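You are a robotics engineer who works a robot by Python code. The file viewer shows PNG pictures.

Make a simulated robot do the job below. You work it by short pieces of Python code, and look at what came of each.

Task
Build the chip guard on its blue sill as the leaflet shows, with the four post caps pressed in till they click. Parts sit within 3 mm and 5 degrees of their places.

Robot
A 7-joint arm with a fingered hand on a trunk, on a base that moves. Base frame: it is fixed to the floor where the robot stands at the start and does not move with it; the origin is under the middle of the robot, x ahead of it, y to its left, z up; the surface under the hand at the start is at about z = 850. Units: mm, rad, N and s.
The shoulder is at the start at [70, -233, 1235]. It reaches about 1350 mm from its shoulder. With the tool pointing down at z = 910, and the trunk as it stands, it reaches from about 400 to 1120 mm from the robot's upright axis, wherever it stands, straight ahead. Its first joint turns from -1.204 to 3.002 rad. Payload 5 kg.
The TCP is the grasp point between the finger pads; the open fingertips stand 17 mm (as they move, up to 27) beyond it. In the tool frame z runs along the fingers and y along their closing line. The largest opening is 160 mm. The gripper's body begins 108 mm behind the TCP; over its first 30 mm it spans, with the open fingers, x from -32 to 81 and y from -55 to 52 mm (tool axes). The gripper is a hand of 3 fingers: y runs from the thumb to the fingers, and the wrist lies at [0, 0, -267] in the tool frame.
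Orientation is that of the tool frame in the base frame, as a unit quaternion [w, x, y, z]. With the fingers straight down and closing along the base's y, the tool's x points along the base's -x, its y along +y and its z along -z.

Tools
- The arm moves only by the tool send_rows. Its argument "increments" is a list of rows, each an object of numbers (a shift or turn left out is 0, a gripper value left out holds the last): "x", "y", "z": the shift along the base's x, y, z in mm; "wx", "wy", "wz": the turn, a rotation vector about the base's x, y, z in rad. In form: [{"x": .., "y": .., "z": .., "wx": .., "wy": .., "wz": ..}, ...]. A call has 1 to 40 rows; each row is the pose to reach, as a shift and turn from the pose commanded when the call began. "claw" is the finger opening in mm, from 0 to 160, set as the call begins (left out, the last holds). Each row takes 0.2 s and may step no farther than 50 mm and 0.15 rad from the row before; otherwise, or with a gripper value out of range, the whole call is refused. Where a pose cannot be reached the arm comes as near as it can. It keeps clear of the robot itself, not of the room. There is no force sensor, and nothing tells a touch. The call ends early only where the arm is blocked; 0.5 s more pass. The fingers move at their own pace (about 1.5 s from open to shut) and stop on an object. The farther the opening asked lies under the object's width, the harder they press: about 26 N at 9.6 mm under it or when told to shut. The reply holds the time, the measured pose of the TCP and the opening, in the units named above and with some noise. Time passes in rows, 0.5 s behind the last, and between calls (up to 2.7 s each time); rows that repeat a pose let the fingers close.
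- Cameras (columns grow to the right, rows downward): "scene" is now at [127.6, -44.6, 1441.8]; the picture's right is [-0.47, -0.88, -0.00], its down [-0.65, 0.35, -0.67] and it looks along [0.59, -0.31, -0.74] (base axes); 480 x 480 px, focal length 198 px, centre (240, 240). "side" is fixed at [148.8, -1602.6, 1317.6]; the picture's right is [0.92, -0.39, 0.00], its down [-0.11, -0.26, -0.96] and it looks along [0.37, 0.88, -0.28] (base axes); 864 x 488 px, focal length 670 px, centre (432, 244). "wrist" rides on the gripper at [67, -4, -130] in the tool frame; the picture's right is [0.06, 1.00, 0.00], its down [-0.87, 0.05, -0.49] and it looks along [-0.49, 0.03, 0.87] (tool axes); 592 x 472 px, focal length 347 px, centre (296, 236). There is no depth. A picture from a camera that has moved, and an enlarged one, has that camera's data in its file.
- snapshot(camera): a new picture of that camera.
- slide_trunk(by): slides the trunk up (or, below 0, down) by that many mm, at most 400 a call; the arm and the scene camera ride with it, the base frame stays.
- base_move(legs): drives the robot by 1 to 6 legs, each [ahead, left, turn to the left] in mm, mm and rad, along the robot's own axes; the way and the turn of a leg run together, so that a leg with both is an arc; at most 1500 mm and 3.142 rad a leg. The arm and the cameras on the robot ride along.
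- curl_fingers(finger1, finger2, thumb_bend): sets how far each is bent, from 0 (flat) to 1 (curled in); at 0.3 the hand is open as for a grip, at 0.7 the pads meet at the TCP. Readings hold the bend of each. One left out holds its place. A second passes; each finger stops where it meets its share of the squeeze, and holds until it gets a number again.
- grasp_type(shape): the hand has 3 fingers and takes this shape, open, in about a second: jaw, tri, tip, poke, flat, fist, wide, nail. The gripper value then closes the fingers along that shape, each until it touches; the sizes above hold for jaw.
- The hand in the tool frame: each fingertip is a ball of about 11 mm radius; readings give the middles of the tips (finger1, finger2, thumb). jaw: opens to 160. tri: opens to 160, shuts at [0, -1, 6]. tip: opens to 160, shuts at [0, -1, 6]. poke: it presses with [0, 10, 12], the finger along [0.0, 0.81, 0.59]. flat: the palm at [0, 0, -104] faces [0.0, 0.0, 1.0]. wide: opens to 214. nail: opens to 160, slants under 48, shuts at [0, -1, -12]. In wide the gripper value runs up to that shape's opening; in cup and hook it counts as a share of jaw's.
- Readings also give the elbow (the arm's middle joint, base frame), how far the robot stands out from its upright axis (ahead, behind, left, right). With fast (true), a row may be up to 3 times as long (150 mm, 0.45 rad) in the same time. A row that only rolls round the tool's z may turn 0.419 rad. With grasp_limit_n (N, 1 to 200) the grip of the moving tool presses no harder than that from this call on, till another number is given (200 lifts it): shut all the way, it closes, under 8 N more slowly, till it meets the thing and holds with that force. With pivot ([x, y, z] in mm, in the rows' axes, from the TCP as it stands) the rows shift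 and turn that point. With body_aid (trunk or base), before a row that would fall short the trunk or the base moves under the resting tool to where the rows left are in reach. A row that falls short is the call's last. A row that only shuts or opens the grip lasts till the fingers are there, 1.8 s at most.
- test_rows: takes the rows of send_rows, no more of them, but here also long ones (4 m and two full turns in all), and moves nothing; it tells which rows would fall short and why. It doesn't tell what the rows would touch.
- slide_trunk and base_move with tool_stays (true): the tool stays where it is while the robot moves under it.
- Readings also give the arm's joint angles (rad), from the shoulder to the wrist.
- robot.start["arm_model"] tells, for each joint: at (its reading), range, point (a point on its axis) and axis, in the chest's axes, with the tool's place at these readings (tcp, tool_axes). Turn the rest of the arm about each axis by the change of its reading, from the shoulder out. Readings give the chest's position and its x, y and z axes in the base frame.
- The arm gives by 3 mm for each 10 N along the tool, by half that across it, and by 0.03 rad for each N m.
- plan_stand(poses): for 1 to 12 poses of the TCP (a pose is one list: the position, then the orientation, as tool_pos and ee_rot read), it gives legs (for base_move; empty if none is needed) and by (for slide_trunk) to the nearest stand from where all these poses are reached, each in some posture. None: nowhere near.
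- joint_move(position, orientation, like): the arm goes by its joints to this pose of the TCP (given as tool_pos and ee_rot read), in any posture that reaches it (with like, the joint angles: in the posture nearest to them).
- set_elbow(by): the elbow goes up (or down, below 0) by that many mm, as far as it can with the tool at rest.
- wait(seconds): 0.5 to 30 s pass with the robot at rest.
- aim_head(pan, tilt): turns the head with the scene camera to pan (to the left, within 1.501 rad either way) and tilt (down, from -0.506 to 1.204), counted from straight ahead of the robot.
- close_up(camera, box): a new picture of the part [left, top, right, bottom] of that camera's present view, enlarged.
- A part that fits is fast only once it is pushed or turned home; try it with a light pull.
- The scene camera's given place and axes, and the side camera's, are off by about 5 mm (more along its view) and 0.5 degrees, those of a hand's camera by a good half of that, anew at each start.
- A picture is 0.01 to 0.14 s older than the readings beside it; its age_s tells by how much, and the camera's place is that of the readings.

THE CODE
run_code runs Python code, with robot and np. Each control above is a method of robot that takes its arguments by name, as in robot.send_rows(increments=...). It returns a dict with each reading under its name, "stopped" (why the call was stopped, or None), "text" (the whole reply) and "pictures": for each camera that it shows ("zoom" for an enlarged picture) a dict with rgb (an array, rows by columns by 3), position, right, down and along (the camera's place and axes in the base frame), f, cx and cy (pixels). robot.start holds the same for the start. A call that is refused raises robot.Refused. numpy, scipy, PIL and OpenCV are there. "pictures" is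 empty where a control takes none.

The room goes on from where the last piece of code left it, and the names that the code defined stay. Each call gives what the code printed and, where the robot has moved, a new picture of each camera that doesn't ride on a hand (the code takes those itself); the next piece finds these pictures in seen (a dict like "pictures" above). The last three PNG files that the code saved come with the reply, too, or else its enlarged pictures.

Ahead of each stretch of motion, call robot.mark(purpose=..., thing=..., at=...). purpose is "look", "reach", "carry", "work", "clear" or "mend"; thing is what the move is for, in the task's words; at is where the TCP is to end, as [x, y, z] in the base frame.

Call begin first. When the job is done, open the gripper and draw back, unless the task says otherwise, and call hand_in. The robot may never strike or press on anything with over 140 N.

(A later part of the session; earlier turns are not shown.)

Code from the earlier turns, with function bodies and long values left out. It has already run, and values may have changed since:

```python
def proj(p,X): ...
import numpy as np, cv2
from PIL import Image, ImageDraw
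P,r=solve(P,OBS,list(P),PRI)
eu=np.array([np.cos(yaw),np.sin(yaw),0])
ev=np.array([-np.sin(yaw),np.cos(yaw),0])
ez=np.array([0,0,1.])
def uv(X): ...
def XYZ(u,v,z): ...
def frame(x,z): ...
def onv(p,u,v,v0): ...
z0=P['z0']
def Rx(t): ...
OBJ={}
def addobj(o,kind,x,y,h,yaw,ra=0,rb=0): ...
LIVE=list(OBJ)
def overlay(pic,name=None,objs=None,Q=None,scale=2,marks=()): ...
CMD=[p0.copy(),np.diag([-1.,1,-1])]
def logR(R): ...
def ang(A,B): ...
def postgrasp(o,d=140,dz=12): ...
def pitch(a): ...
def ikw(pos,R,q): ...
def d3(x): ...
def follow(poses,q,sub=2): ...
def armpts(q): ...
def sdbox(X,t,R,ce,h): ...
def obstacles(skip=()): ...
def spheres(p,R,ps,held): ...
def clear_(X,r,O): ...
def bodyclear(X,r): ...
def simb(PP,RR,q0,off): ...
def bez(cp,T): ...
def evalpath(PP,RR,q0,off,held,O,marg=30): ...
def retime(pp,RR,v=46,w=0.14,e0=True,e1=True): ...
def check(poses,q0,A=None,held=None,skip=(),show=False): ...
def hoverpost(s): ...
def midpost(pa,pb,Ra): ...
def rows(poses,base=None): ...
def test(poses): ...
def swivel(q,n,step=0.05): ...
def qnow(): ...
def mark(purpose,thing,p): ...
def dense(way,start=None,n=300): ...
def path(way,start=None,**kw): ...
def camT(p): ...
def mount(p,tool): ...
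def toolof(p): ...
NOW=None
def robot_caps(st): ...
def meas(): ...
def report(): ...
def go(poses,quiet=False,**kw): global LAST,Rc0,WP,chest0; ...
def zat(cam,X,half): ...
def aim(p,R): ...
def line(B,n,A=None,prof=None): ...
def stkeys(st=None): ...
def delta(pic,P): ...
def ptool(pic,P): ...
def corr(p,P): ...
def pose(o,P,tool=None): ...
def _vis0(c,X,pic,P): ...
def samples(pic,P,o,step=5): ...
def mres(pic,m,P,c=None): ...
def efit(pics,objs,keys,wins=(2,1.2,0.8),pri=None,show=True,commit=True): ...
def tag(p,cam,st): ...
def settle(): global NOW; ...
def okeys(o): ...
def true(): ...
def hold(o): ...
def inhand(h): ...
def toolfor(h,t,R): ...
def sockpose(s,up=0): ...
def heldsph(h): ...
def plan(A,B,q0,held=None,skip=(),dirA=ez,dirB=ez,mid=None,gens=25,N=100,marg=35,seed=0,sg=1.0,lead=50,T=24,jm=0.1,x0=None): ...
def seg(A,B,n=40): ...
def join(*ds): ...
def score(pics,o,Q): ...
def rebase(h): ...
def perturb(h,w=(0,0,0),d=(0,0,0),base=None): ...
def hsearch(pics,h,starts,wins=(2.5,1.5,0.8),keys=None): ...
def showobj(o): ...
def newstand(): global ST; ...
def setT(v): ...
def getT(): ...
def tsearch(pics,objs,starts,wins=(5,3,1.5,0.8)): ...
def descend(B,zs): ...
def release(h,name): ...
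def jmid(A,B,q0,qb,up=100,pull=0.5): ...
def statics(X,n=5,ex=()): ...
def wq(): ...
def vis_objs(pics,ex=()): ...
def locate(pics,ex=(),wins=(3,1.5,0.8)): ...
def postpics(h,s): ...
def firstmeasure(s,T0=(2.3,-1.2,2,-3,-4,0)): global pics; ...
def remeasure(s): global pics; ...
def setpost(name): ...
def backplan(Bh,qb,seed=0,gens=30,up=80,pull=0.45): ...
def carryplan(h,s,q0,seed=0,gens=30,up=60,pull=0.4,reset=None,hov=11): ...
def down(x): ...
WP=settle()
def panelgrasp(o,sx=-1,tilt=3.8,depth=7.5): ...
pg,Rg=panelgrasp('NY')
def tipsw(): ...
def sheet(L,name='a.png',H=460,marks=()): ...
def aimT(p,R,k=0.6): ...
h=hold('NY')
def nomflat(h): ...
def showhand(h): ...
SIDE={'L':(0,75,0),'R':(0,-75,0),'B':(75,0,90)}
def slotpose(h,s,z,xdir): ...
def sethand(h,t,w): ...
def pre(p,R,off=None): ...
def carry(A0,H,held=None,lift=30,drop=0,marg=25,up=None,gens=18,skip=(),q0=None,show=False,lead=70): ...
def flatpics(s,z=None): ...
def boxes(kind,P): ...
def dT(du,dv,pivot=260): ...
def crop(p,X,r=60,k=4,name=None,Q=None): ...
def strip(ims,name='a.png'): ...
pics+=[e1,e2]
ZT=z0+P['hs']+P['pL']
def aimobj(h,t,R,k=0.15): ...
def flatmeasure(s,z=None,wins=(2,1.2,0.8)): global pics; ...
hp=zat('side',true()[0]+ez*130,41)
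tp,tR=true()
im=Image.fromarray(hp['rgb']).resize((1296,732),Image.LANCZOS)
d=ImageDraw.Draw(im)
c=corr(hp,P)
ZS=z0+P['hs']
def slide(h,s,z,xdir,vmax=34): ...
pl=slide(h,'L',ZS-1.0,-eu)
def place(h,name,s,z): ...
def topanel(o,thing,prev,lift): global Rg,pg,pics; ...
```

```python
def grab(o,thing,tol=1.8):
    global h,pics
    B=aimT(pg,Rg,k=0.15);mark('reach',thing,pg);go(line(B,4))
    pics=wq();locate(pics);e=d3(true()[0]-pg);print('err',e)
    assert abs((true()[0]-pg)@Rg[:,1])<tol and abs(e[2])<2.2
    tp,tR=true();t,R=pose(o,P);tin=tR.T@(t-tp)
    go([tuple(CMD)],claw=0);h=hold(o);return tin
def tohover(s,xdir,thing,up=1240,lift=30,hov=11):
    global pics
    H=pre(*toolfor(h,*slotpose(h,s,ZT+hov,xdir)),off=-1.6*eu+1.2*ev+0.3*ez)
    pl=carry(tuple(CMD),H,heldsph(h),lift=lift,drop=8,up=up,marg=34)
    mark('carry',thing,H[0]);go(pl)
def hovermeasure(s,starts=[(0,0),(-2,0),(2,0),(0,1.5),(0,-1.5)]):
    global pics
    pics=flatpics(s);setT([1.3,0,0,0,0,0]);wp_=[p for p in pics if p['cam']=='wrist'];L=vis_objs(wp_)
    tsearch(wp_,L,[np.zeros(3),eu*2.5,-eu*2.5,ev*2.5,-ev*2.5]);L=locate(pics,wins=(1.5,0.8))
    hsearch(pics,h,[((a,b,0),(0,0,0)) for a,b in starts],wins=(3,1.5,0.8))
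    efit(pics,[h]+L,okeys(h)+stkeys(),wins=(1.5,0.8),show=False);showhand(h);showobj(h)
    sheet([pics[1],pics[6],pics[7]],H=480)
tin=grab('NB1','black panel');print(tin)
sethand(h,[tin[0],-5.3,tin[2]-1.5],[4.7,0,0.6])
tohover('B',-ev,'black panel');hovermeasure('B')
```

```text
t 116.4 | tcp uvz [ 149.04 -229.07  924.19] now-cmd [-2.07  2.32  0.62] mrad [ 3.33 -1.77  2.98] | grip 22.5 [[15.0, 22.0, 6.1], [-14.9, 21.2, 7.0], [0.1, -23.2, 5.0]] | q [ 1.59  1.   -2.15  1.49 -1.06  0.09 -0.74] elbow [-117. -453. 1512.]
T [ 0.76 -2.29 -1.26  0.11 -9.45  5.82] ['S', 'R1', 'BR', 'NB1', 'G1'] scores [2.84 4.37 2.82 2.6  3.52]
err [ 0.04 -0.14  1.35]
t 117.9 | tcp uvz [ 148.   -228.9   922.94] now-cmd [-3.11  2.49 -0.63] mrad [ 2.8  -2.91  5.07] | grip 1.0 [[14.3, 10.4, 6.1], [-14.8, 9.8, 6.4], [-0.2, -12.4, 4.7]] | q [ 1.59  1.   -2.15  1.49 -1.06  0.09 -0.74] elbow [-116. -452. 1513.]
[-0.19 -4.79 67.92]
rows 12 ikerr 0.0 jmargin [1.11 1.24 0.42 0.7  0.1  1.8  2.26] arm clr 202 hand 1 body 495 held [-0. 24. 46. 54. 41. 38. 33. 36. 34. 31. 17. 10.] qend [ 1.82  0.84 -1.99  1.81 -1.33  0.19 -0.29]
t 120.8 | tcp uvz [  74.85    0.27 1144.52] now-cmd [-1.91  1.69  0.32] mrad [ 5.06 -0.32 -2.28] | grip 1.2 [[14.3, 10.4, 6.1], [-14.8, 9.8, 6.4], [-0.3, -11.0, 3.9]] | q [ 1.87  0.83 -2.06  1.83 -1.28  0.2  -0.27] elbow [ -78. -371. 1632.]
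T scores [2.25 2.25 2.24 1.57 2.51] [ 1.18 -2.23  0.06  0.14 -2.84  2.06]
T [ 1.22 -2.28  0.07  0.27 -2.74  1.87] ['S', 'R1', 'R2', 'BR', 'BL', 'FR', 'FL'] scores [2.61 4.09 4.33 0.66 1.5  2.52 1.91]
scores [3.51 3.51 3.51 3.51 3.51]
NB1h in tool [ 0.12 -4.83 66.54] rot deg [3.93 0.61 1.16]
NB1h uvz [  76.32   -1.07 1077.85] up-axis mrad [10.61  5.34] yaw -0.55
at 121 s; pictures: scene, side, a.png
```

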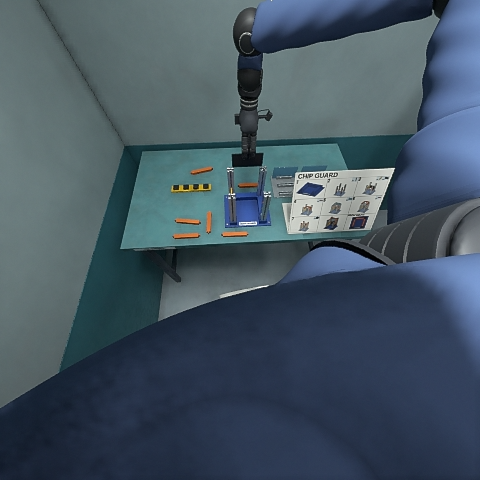

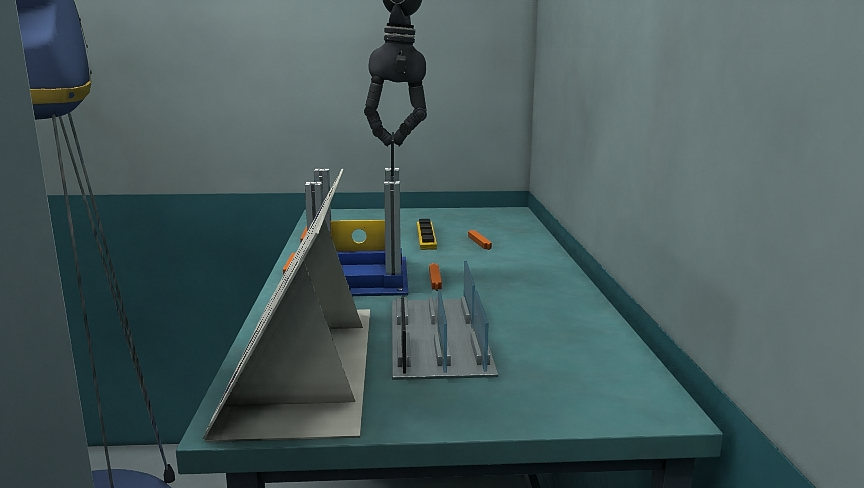

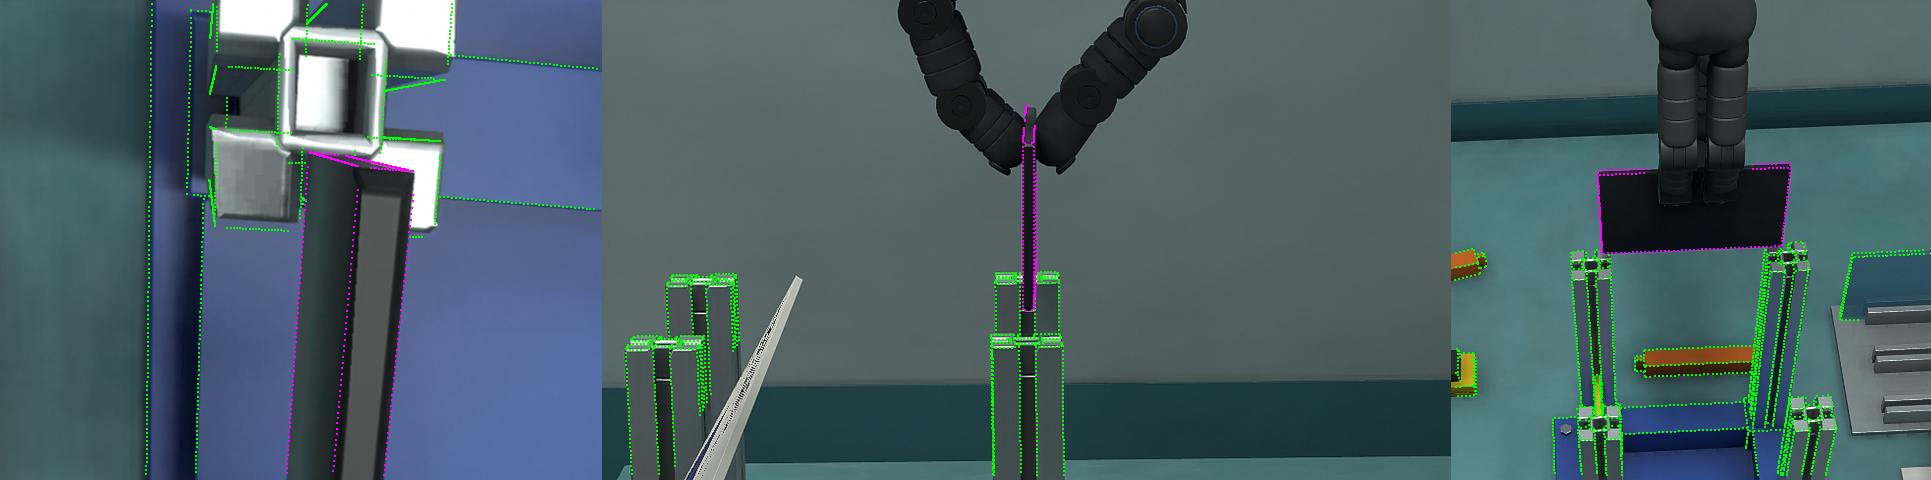

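```python
setpost('BR')
L=locate(pics,wins=(1.5,0.8));efit(pics,[h]+L,okeys(h)+stkeys(),wins=(1.5,0.8),show=False);showobj(h)
def enter(s,xdir,thing,depth=12):
    z_in=inhand(h)[0][2]
    B=aimobj(h,*slotpose(h,s,ZT-depth,xdir));mark('carry',thing,B[0]);go(descend(B,[0.06,0.2,0.38,0.58,0.8,1.0]))
    flatmeasure(s);t,R=pose(h,P,true())
    ok=abs(t[2]-(ZT-depth))<3 and abs(inhand(h)[0][2]-z_in)<2.5 and np.abs(d3(R[:,2])[:2]).max()<0.035 and score(pics,h,P)>2.2
    print('entered',ok);return ok
def seat(s,xdir,thing,z,over=1.0):
    pl=slide(h,s,z-over,xdir);mark('carry',thing,pl[-1][0]);go(pl);flatmeasure(s,z+45);print('wanted z',z)
if enter('B',-ev,'black panel'): seat('B',-ev,'black panel',ZS)
sheet([pics[0],pics[6],pics[7]],H=400)
```

```text
T [ 1.58 -2.25 -0.11  0.01 -1.47  1.79] ['S', 'R1', 'R2', 'BR', 'BL', 'FR', 'FL'] scores [3.29 4.05 4.31 0.89 2.36 2.51 2.  ]
NB1h uvz [  76.49   -1.05 1077.67] up-axis mrad [11.42  5.71] yaw -0.56
t 122.2 | tcp uvz [  73.15    0.63 1121.89] now-cmd [-1.39  1.26  0.45] mrad [-2.87  2.1  -2.57] | grip 1.2 [[14.3, 10.4, 6.1], [-14.9, 9.3, 6.6], [-0.3, -11.0, 3.9]] | q [ 1.84  0.83 -2.06  1.83 -1.26  0.17 -0.28] elbow [ -72. -368. 1617.]
T [ 0.13 -2.13 -0.13 -0.74  0.35  1.24] ['S', 'R1', 'R2', 'BR', 'BL', 'FR', 'Y'] scores [3.19 4.13 4.35 1.59 2.6  2.96 1.87]
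NB1h in tool [ 0.02 -5.36 66.79] rot deg [4.4  0.42 1.2 ]
NB1h uvz [  74.37   -1.14 1054.77] up-axis mrad [-4.4   4.85] yaw -0.11
score 3.453098400135154
entered True
t 124.3 | tcp uvz [ 72.35   2.27 952.62] now-cmd [-3.1   2.08  3.18] mrad [2.53 0.11 3.43] | grip 1.2 [[14.3, 10.4, 6.1], [-14.9, 9.3, 6.6], [-0.3, -11.0, 3.9]] | q [ 1.61  0.78 -2.13  1.7  -1.06  0.04 -0.35] elbow [ -55. -337. 1534.]
T [  1.57  -1.31  -0.16 -10.55   2.43   5.9 ] ['R1', 'R3', 'R4', 'BL', 'Y'] scores [3.36 1.77 3.3  3.36 3.34]
NB1h in tool [ 0.39 -6.3  67.9 ] rot deg [ 4.69 -1.15  0.17]
NB1h uvz [ 75.65   2.46 883.73] up-axis mrad [ -8.56 -24.65] yaw 1.63
score 2.5186027147019914
wanted z 883.7673406895378
at 124 s; pictures: scene, side, a.png
```

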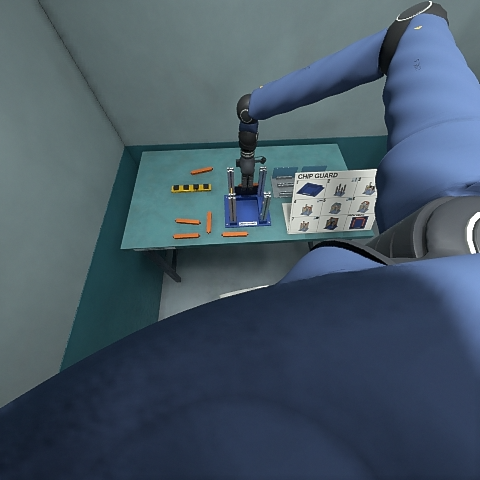

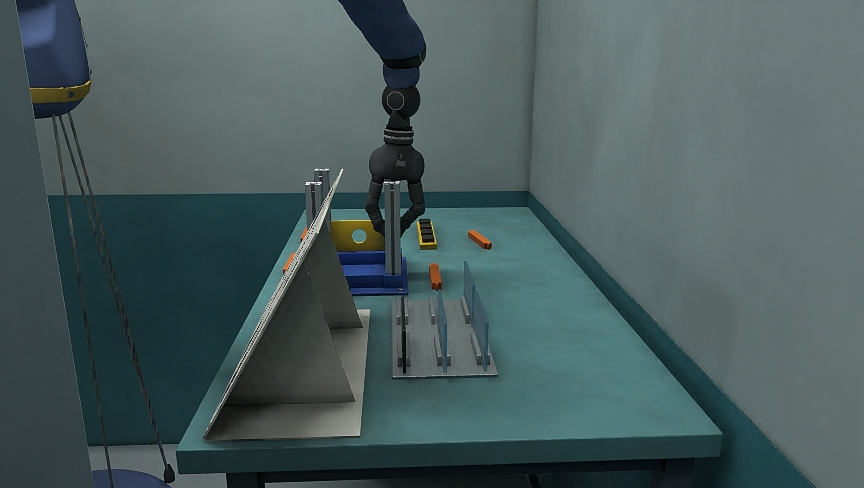

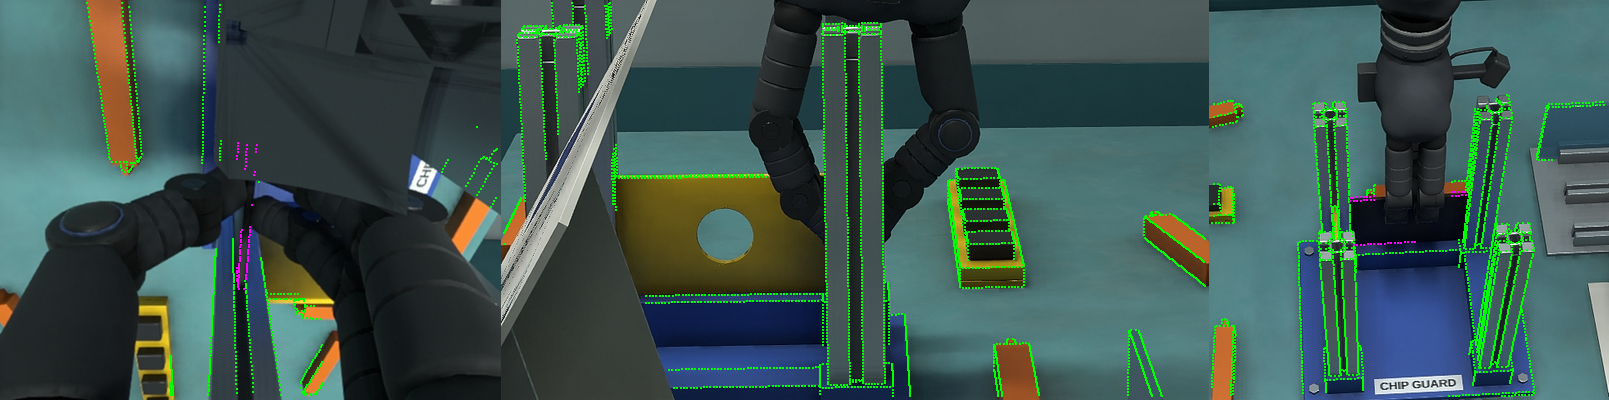

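```python
place(h,'pB','B',ZS)
topanel('NB2','black panel','black panel',100)
sp=zat('scene',XYZ(30,0,950),40);Q,_=efit([sp],['pB'],['pB_h','pB_rb'],commit=False,wins=(2,1));print('want',ZS-P['z0'])
```

```text
rows 16 ikerr 0.0 jmargin [1.1  1.18 0.28 0.68 0.2  1.84 2.07] arm clr 178 hand 1 body 499 held  qend [ 1.72  1.25 -2.28  1.56 -1.07  0.1  -0.93]
t 129.4 | tcp uvz [  90.07 -388.8   947.01] now-cmd [-1.71  0.85 -0.57] mrad [ 1.31 -1.26 -5.62] | grip 22.8 [[14.6, 22.5, 5.6], [-14.7, 21.2, 6.2], [0.1, -22.8, 4.6]] | q [ 1.62  1.27 -2.13  1.55 -1.12  0.07 -0.94] elbow [-218. -561. 1522.]
T scores [3.14 3.14 3.15 3.14 3.14] [ 1.15 -3.18 -0.19  4.32  0.48  4.49]
T [ 1.23 -3.16  0.48  2.34  0.79  4.78] ['S', 'R1', 'BR', 'NB2', 'G2', 'G3'] scores [3.93 3.43 2.26 3.02 1.63 1.28]
err [ 1.8  -0.21 25.91]
n 80 med 0.28 mm | pB_h=33.13(0.22), pB_rb=0.33(0.36)
want 32.91810275028695
at 129 s; pictures: scene, side, a.png
```

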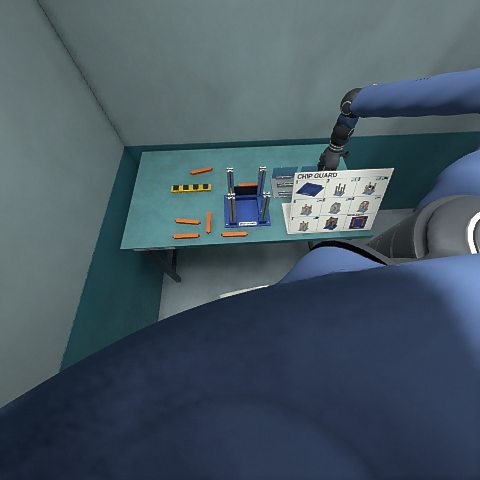

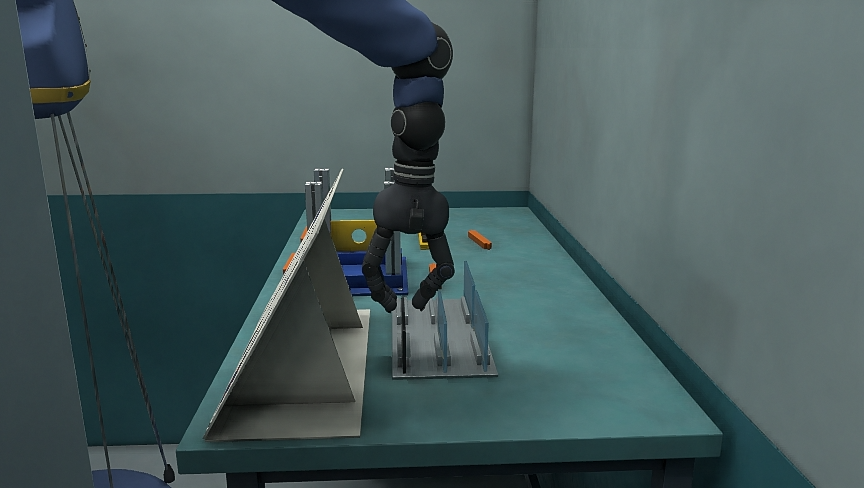

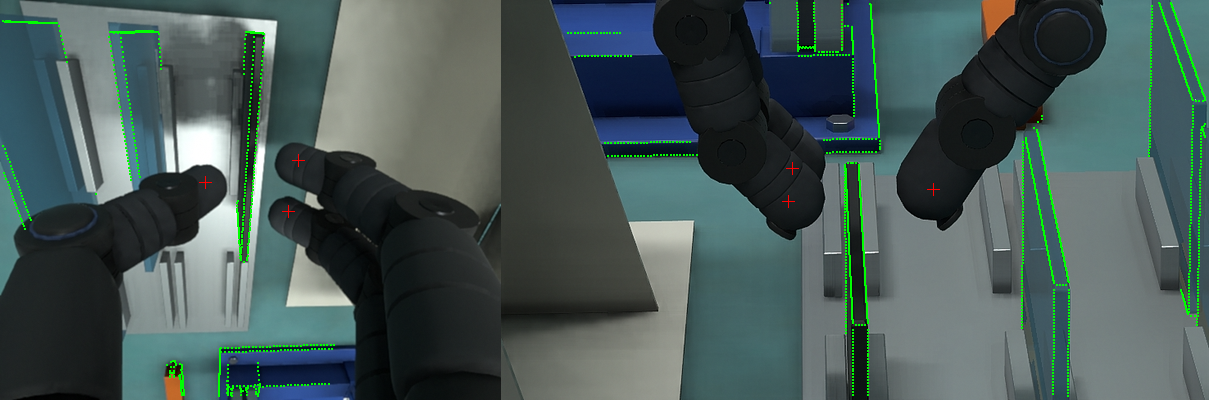

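```python
tin=grab('NB2','black panel');print(tin)
sethand(h,[tin[0],-5.3,tin[2]-1.5],[4.5,0,1.0])
tohover('R',-eu,'black panel');hovermeasure('R')
```

```text
t 130.4 | tcp uvz [  86.84 -388.66  920.42] now-cmd [-3.19  0.79 -1.23] mrad [ 4.8  -2.14 -3.06] | grip 22.8 [[14.6, 22.5, 5.6], [-14.7, 21.2, 6.2], [0.1, -22.8, 4.6]] | q [ 1.57  1.25 -2.13  1.53 -1.07  0.06 -0.94] elbow [-212. -555. 1512.]
T [ 1.86 -2.9   0.45  1.59  4.42  3.28] ['S', 'NB2', 'G2', 'G3'] scores [4.16 3.37 1.27 1.01]
err [-0.91  0.38 -0.71]
t 131.9 | tcp uvz [  86.92 -388.67  920.35] now-cmd [-3.11  0.78 -1.3 ] mrad [ 5.41 -2.55 -2.9 ] | grip 0.4 [[15.3, 9.9, 5.3], [-14.8, 9.3, 5.5], [0.2, -12.7, 4.4]] | q [ 1.57  1.25 -2.13  1.53 -1.07  0.06 -0.94] elbow [-212. -553. 1514.]
[ 0.5  -5.82 65.77]
rows 16 ikerr 0.0 jmargin [1.18 1.3  0.44 0.42 0.07 1.89 1.7 ] arm clr 170 hand 3 body 441 held [ 1. 31. 33. 41. 67. 91. 79. 64. 48. 36. 35. 40. 43. 35. 18. 10.] qend [ 1.74  1.1  -1.84  2.09 -1.35  0.02  1.3 ]
t 135.6 | tcp uvz [  -0.47  -74.1  1143.59] now-cmd [-2.53  1.85  1.54] mrad [-4.12 -0.05  2.77] | grip 0.4 [[15.3, 9.9, 5.3], [-14.8, 9.3, 5.5], [0.2, -12.7, 4.4]] | q [ 1.9   1.07 -2.06  2.1  -1.25  0.04  1.32] elbow [-149. -489. 1610.]
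T scores [2.08 2.03 2.1  2.04 2.08] [ 0.56  0.19 -1.35 -0.92  1.61  1.41]
T [ 0.57  0.17 -1.52 -0.9   1.26  2.39] ['S', 'R3', 'BR', 'FR', 'FL', 'pL', 'G2'] scores [2.63 2.77 2.34 1.41 3.07 1.61 0.82]
scores [3.52 3.52 3.51 3.52 3.52]
NB2h in tool [ 1.54 -6.05 64.4 ] rot deg [4.75 0.77 1.59]
NB2h uvz [  -1.61  -75.15 1077.36] up-axis mrad [13.58  9.61] yaw -0.24
at 136 s; pictures: scene, side, a.png
```

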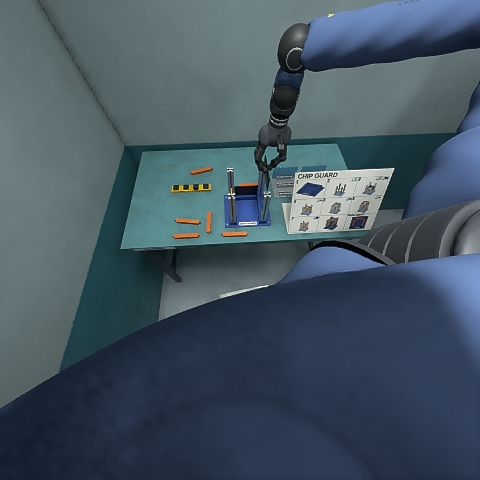

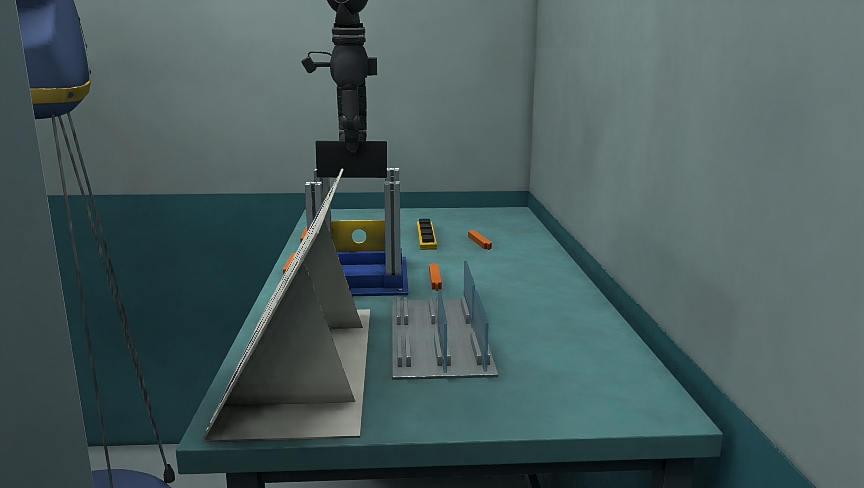

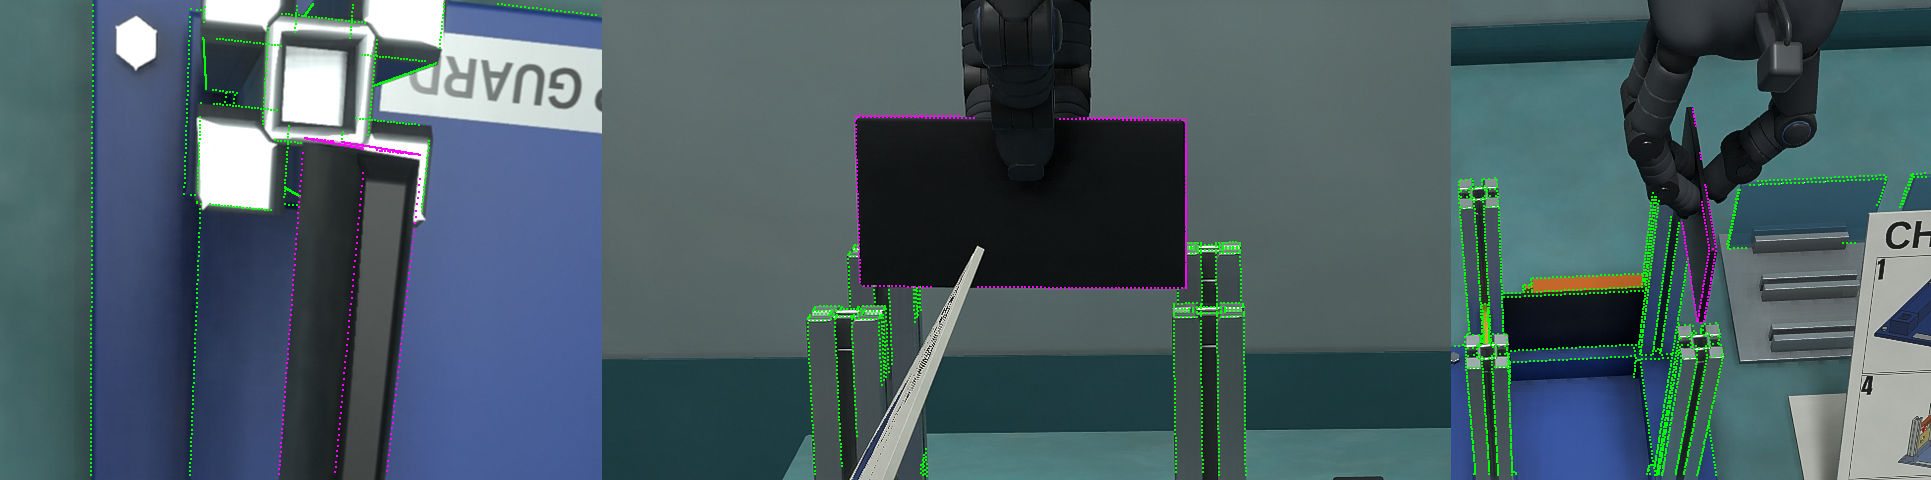

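```python
if enter('R',-eu,'black panel'): seat('R',-eu,'black panel',ZS)
sheet([pics[6],pics[7]],H=400)
```

```text
t 137.2 | tcp uvz [  -0.21  -76.81 1120.31] now-cmd [-2.92 -0.53  0.6 ] mrad [-3.01 -2.27 -3.01] | grip 0.4 [[15.3, 9.9, 5.3], [-14.8, 9.3, 5.5], [0.2, -12.7, 4.4]] | q [ 1.86  1.08 -2.06  2.1  -1.22 -0.    1.31] elbow [-150. -490. 1598.]
T [ 1.99  1.42 -1.16 -0.81  4.71  0.77] ['S', 'R3', 'BR', 'FR', 'FL', 'pL', 'G2'] scores [2.36 2.79 2.26 0.95 3.   3.07 1.4 ]
NB2h in tool [ 1.58 -6.03 63.91] rot deg [4.68 0.59 1.61]
NB2h uvz [   0.39  -75.52 1054.69] up-axis mrad [-1.48 -0.92] yaw -0.42
score 3.3659198638011736
entered True
t 139.3 | tcp uvz [ -1.56 -73.83 949.63] now-cmd [-3.96  1.87  1.83] mrad [ 0.23 -3.41  0.73] | grip 0.4 [[15.3, 9.9, 5.3], [-14.8, 9.3, 5.5], [0.2, -12.7, 4.4]] | q [ 1.61  1.01 -2.14  1.96 -0.97 -0.17  1.19] elbow [-119. -455. 1526.]
T [ 5.16 -1.77 -0.72 -6.   -4.14  2.97] ['BR', 'pB'] scores [3.53 2.24]
NB2h in tool [ 1.61 -6.11 64.97] rot deg [4.59 1.09 1.26]
NB2h uvz [  3.03 -74.77 884.35] up-axis mrad [ 0.76 -1.54] yaw 0.79
score 3.7437519149232963
wanted z 883.7673406895378
at 139 s; pictures: scene, side, a.png
```

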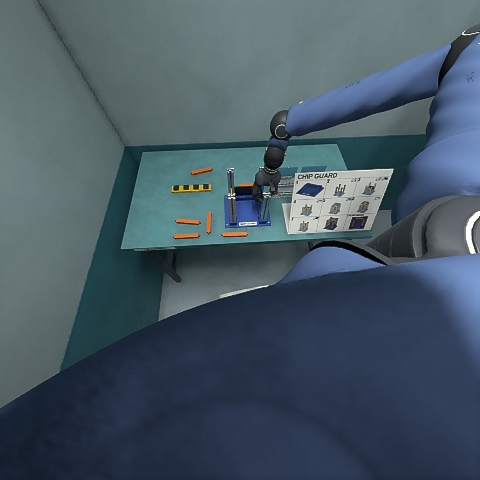

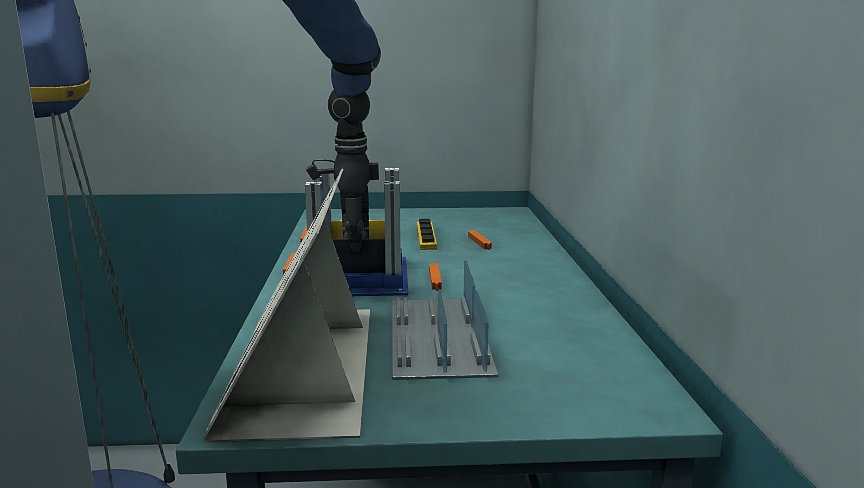

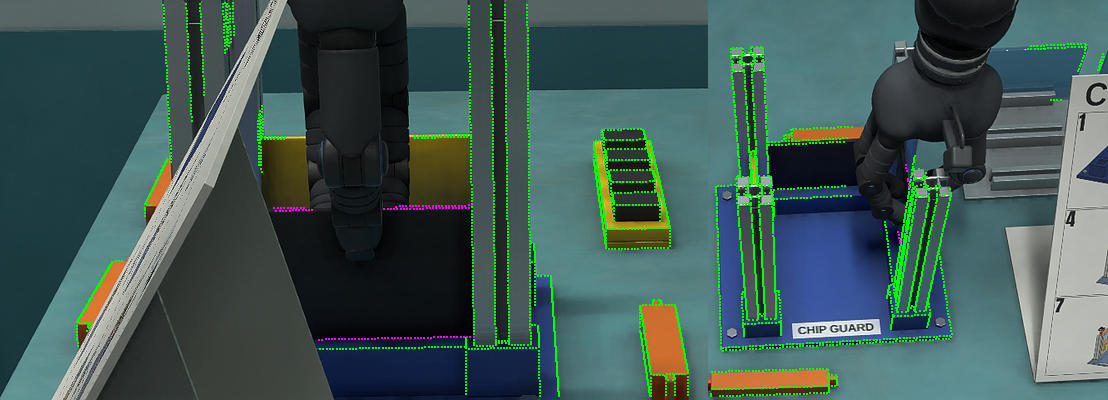

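```python
place(h,'pR','R',ZS)
def railgrasp(o,xdir,off=0,tilt=2.6,hc=12.8):
    t,R=pose(o,P);a=R[:,0]*np.sign(R[:,0]@xdir);Rt=frame(a,-ez)@Rx(np.radians(-tilt));c=t+ez*hc+a*off
    return c-Rt@np.array([0,-0.4,5.3]),Rt
def torail(o,xdir,prev,lift,off=0,claw=33,up=1150,tilt=2.6,T0=[1.3,-2,0,0,-3,2],oo=None,hov=24,drop=25):
    global pg,Rg,pics
    pg,Rg=railgrasp(o,xdir,off,tilt);Bh=pre(pg+ez*hov,Rg,off=-1.3*eu-0.5*ev if oo is None else oo)
    pl=carry(tuple(CMD),Bh,None,lift=lift,drop=drop,up=up,marg=28,lead=50)
    mark('clear',prev,CMD[0]);go([tuple(CMD)],claw=claw,quiet=True)
    mark('reach','rail',pg);go(pl)
    pics=wq();setT(T0);L=vis_objs(pics)
    tsearch(pics,[o]+[x for x in L if OBJ[x]!='pane' and x!=o][:4],[np.zeros(3),eu*2,-eu*2,ev*2,-ev*2]);locate(pics,wins=(1.5,0.8))
    print('err',d3(true()[0]-pg))
torail('R1',-ev,'black panel',100,off=-3,drop=100)
sp=zat('side',NOW[0]-ez*5,41)
strip([overlay(WP,scale=500/472),overlay(sp,scale=2.2,marks=tipsw()).crop((550,230,1350,730))])
print(corr(sp,P)['f']/np.linalg.norm(corr(sp,P)['position']-NOW[0])*2.2,'px/mm')
```

```text
rows 19 ikerr 0.0 jmargin [1.1  1.08 0.3  0.47 0.26 1.83 1.76] arm clr 158 hand 1 body 448 held  qend [ 1.59  0.67 -2.27  1.44 -0.91  0.14 -0.43]
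t 144.9 | tcp uvz [160.04 -22.57 892.89] now-cmd [-3.1   2.24 -0.08] mrad [ 4.29 -0.2   0.88] | grip 32.2 [[15.1, 27.1, 5.8], [-14.7, 26.7, 7.1], [0.4, -28.1, 4.9]] | q [ 1.56  0.7  -2.2   1.44 -0.95  0.11 -0.46] elbow [ -42. -296. 1508.]
T scores [3.83 3.82 3.83 3.83 3.83] [ 0.68 -2.85 -2.03  1.99 -2.72  1.07]
T [ 0.67 -2.87 -2.    1.85 -2.76  0.99] ['S', 'R1', 'BR', 'Y'] scores [3.15 3.85 3.51 4.81]
err [-0.2   0.25 21.93]
6.287363498981615 px/mm
at 145 s; pictures: scene, side, a.png
```

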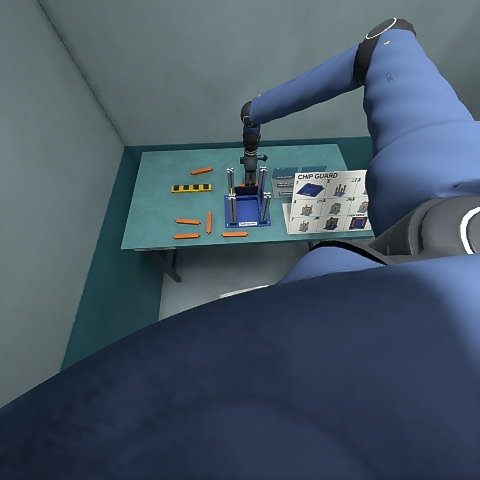

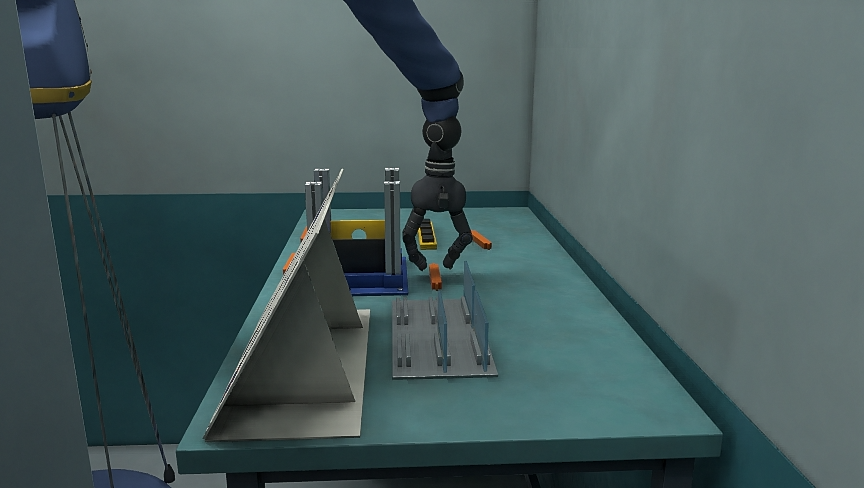

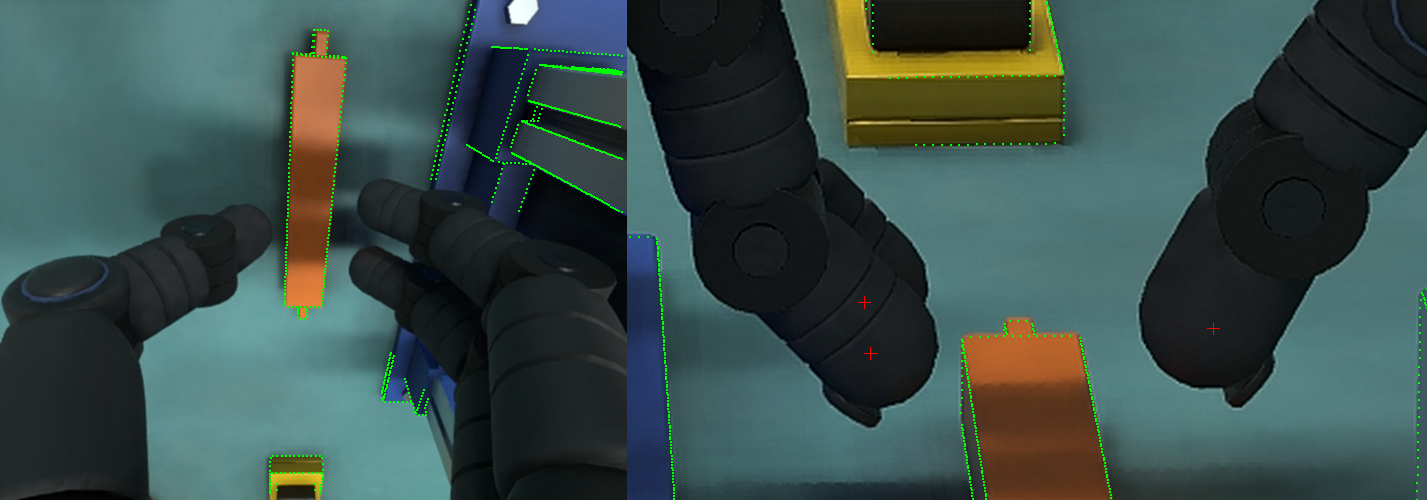

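```python
c=corr(sp,P);v0=uv(true()[0])[1]
def px(x,y): return (x-627+550)/2.2,(y+230)/2.2
for nm,(x,y),dv in[('nail f',(872,427),-15-4),('ball f',(937,343),-15),('nail t',(1237,407),-4),('ball t',(1140,315),0)]:
    X=uv(onv(c,*px(x,y),v0+dv));print(nm,X,'above table',X[2]-z0,'rel TCP',X[2]-true()[0][2])
print('TCP above table',true()[0][2]-z0,'target',pg[2]-z0)
```

```text
nail f [134.36 -44.06 875.33] above table 24.47609698426743 rel TCP -15.564775782501556
ball f [144.76 -40.06 887.74] above table 36.88722506180659 rel TCP -3.1536477049623954
nail t [193.15 -29.06 872.73] above table 21.8806063078016 rel TCP -18.160266458967385
ball t [177.85 -25.06 887.04] above table 36.195613613171076 rel TCP -3.845259153597908
TCP above table 40.040872766768985 target 18.112689215142495
at 145 s; pictures: none, as the robot has not moved
```

```python
B=aimT(pg-ez*1.6,Rg,k=0.15);mark('reach','rail',pg)
go(line(B,4))
pics=wq();locate(pics);print('err',d3(true()[0]-pg))
sp=zat('side',NOW[0]-ez*5,41)
strip([overlay(sp,scale=2.2,marks=tipsw()).crop((550,280,1350,730))])
```

```text
t 146.0 | tcp uvz [159.67 -23.84 869.66] now-cmd [-3.5   1.02  0.21] mrad [2.15 1.06 3.92] | grip 32.2 [[15.1, 27.1, 5.8], [-14.7, 26.7, 7.1], [0.4, -28.1, 4.9]] | q [ 1.53  0.68 -2.2   1.41 -0.94  0.1  -0.47] elbow [ -40. -290. 1490.]
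T [  1.2   -2.38  -0.24   2.93 -12.28  -0.19] ['S', 'R1', 'BR'] scores [2.97 3.78 3.69]
err [-0.24 -0.37  0.46]
at 146 s; pictures: scene, side, a.png
```

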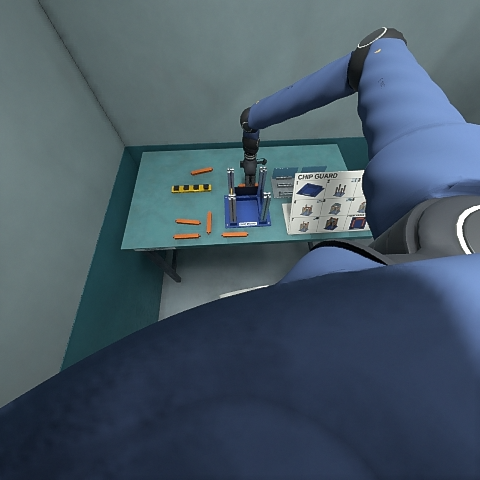

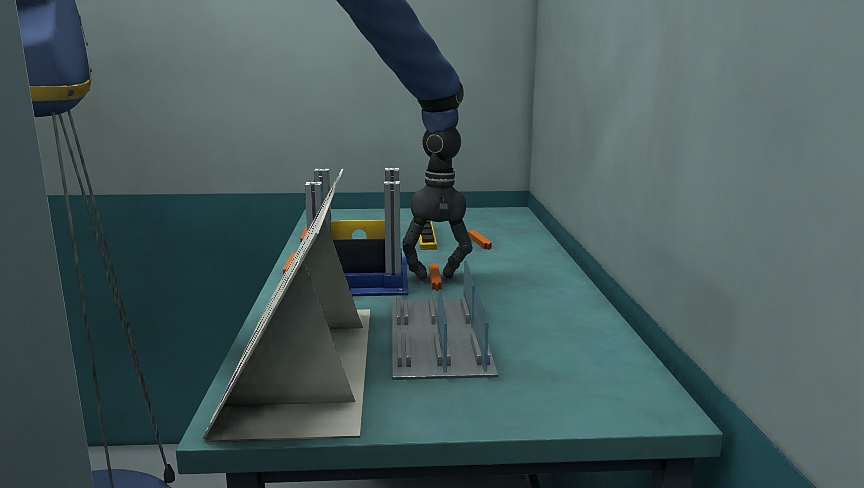

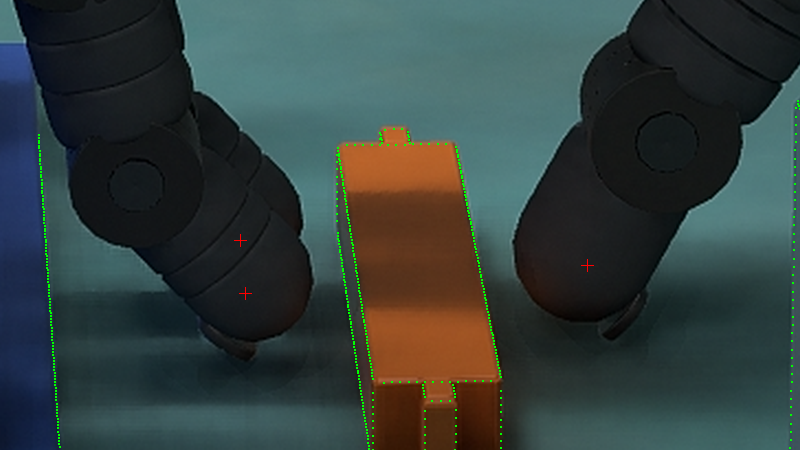

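```python
go([(CMD[0]-ez*2.2,CMD[1])])
pics=wq();locate(pics);print('err',d3(true()[0]-pg))
tp,tR=true();tin=tR.T@(pose('R1',P)[0]-tp);print(tin)
go([tuple(CMD)],claw=0);h=hold('R1');WP['objs']=list(LIVE)
pics=wq();sp=zat('side',NOW[0]-ez*5,41);pics.append(sp)
efit(pics,[h,'S','BR'],okeys(h)+stkeys(),show=False);showhand(h);showobj(h)
strip([overlay(WP,scale=450/472),overlay(sp,scale=2.2,marks=tipsw()).crop((550,280,1350,730))])
```

```text
t 146.6 | tcp uvz [159.9  -23.14 869.04] now-cmd [-3.27  1.72  1.79] mrad [ 3.77 -1.39  2.67] | grip 32.8 [[15.1, 27.1, 5.8], [-14.7, 26.7, 7.1], [0.4, -28.1, 4.9]] | q [ 1.53  0.68 -2.2   1.4  -0.93  0.1  -0.47] elbow [ -41. -289. 1492.]
T [ 1.47 -2.73 -0.2  -0.78 -8.99  0.32] ['S', 'R1', 'BR'] scores [2.95 3.75 3.7 ]
err [ 0.37  0.09 -0.13]
[ 3.09 -0.46 17.98]
t 148.1 | tcp uvz [160.01 -23.57 867.96] now-cmd [-3.17  1.29  0.71] mrad [ 2.95 -4.46  2.48] | grip 15.6 [[15.5, 16.3, 5.9], [-14.8, 16.6, 5.5], [0.2, -19.4, 3.5]] | q [ 1.53  0.68 -2.2   1.4  -0.93  0.1  -0.47] elbow [ -40. -291. 1493.]
R1h in tool [ 3.07 -1.76 16.47] rot deg [3.06 0.55 1.07]
R1h uvz [163.37 -28.62 851.74] up-axis mrad [-16.52   8.65] yaw -1.45
at 148 s; pictures: scene, side, a.png
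```

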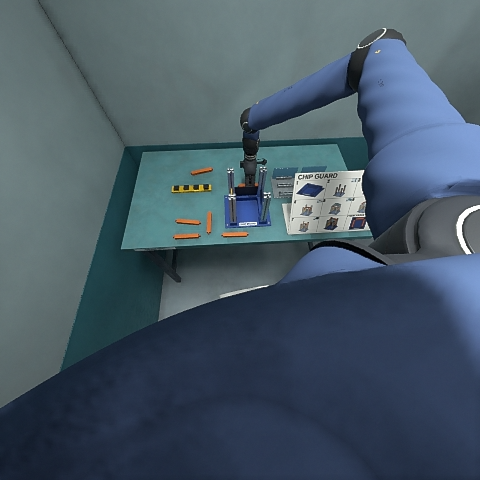

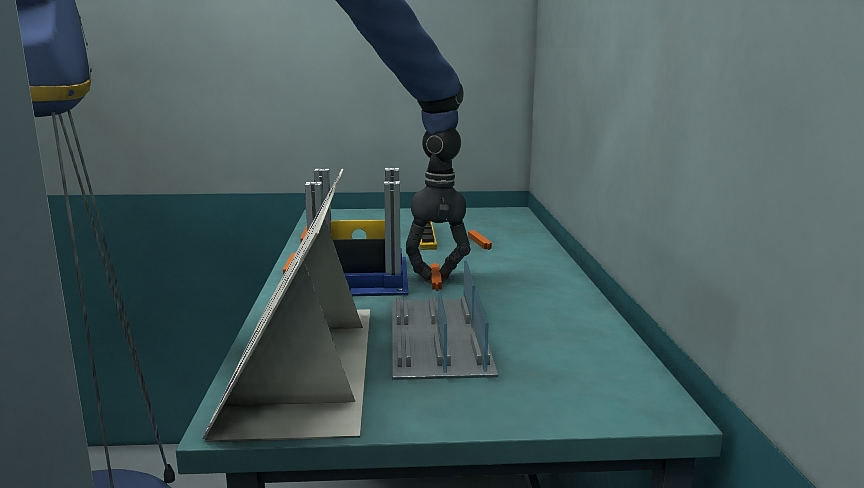

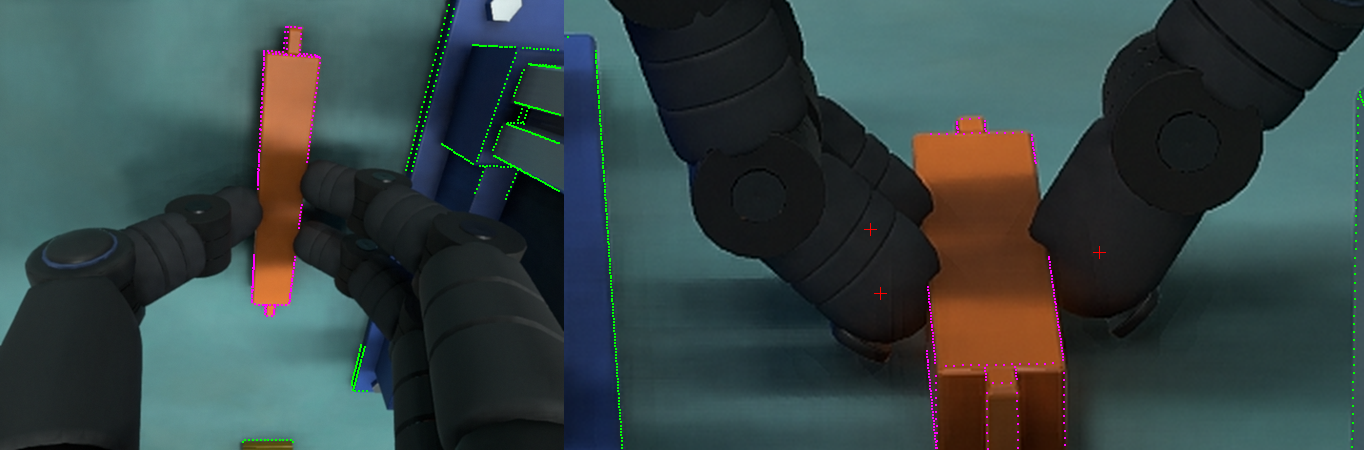

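```python
mark('carry','rail',XYZ(75,0,ZT+28))
go(line((CMD[0]+ez*40,CMD[1]),3,prof=[0.25,0.7,1]))
pics=wq();sp=zat('side',NOW[0]-ez*5,41);pics.append(sp);L=locate(pics)
efit(pics,[h]+L,okeys(h)+stkeys(),show=False);showhand(h);showobj(h)
strip([overlay(WP,scale=400/472),overlay(sp,scale=2.2,marks=tipsw()).crop((550,300,1350,700))])
```

```text
t 149.1 | tcp uvz [159.97 -23.49 907.53] now-cmd [-3.2   1.37  0.28] mrad [ 0.78 -3.06  1.6 ] | grip 15.6 [[15.5, 16.3, 5.9], [-14.8, 16.6, 5.5], [0.2, -19.4, 3.5]] | q [ 1.58  0.7  -2.19  1.45 -0.98  0.1  -0.46] elbow [ -41. -303. 1514.]
T [ 0.87 -2.78 -0.04  5.2  -6.15  1.8 ] ['S', 'BR', 'C1', 'Y'] scores [3.32 3.51 4.52 4.32]
R1h in tool [ 3.16 -1.76 16.62] rot deg [3.04 0.25 1.12]
R1h uvz [163.29 -29.09 890.78] up-axis mrad [-3.81  3.51] yaw -1.31
at 149 s; pictures: scene, side, a.png
```

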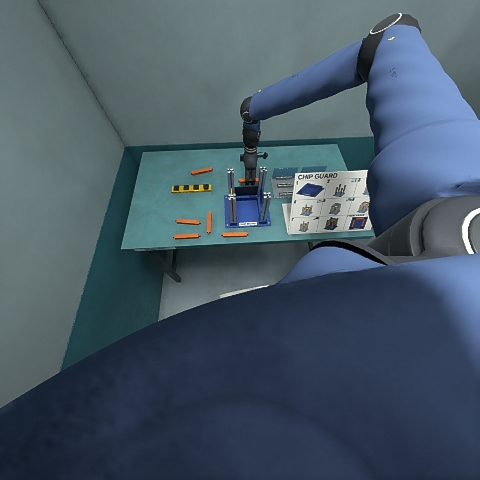

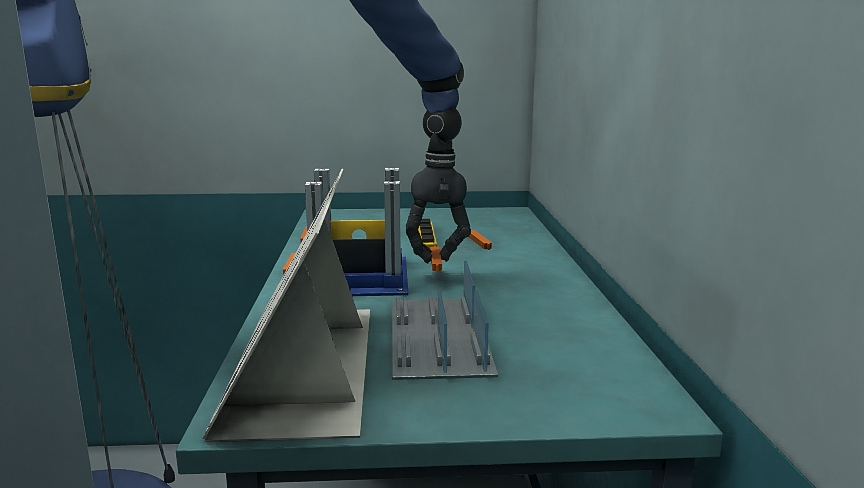

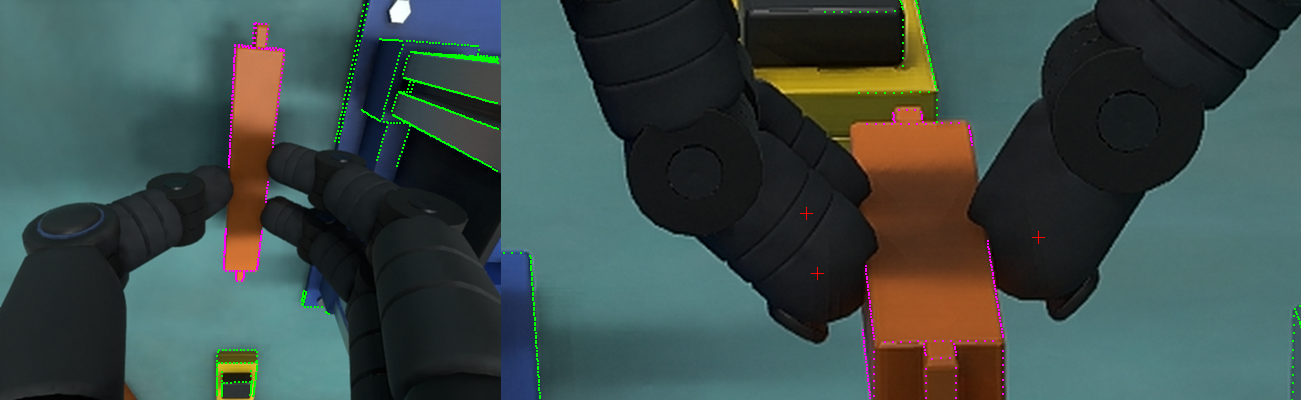

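```python
tohover('B',-ev,'rail',up=1130,lift=60,hov=8);hovermeasure('B',starts=[(0,0),(0,1),(0,-1)])
```

```text
rows 9 ikerr 0.0 jmargin [1.12 1.11 0.38 0.69 0.26 1.83 2.55] arm clr 187 hand 8 body 493 held [51. 62. 69. 63. 43. 28. 26. 12.  4.] qend [ 1.82  0.81 -2.12  1.82 -1.19  0.13 -0.27]
t 151.4 | tcp uvz [  72.04    3.27 1089.69] now-cmd [-3.63  1.41 -1.58] mrad [-0.45  0.65 -4.72] | grip 15.6 [[15.5, 16.3, 5.9], [-14.8, 16.6, 5.5], [0.2, -19.4, 3.5]] | q [ 1.83  0.81 -2.14  1.83 -1.18  0.13 -0.26] elbow [ -76. -359. 1620.]
T scores [2.98 3.   2.99 1.65 2.95] [ 1.36 -2.88  0.93 -0.39 -1.52  1.7 ]
T [ 1.33 -2.88  1.02 -0.93 -1.39  1.83] ['S', 'R2', 'R4', 'BR', 'BL', 'FR', 'pR', 'C3', 'Y'] scores [2.77 4.5  4.07 1.39 2.81 3.04 2.82 2.9  2.46]
scores [4.04 4.04 4.04]
R1h in tool [ 3.2  -1.78 17.64] rot deg [ 3.26 -0.66  1.08]
R1h uvz [  75.19   -2.19 1072.82] up-axis mrad [ -4.69 -15.49] yaw -0.15
at 151 s; pictures: scene, side, a.png
```

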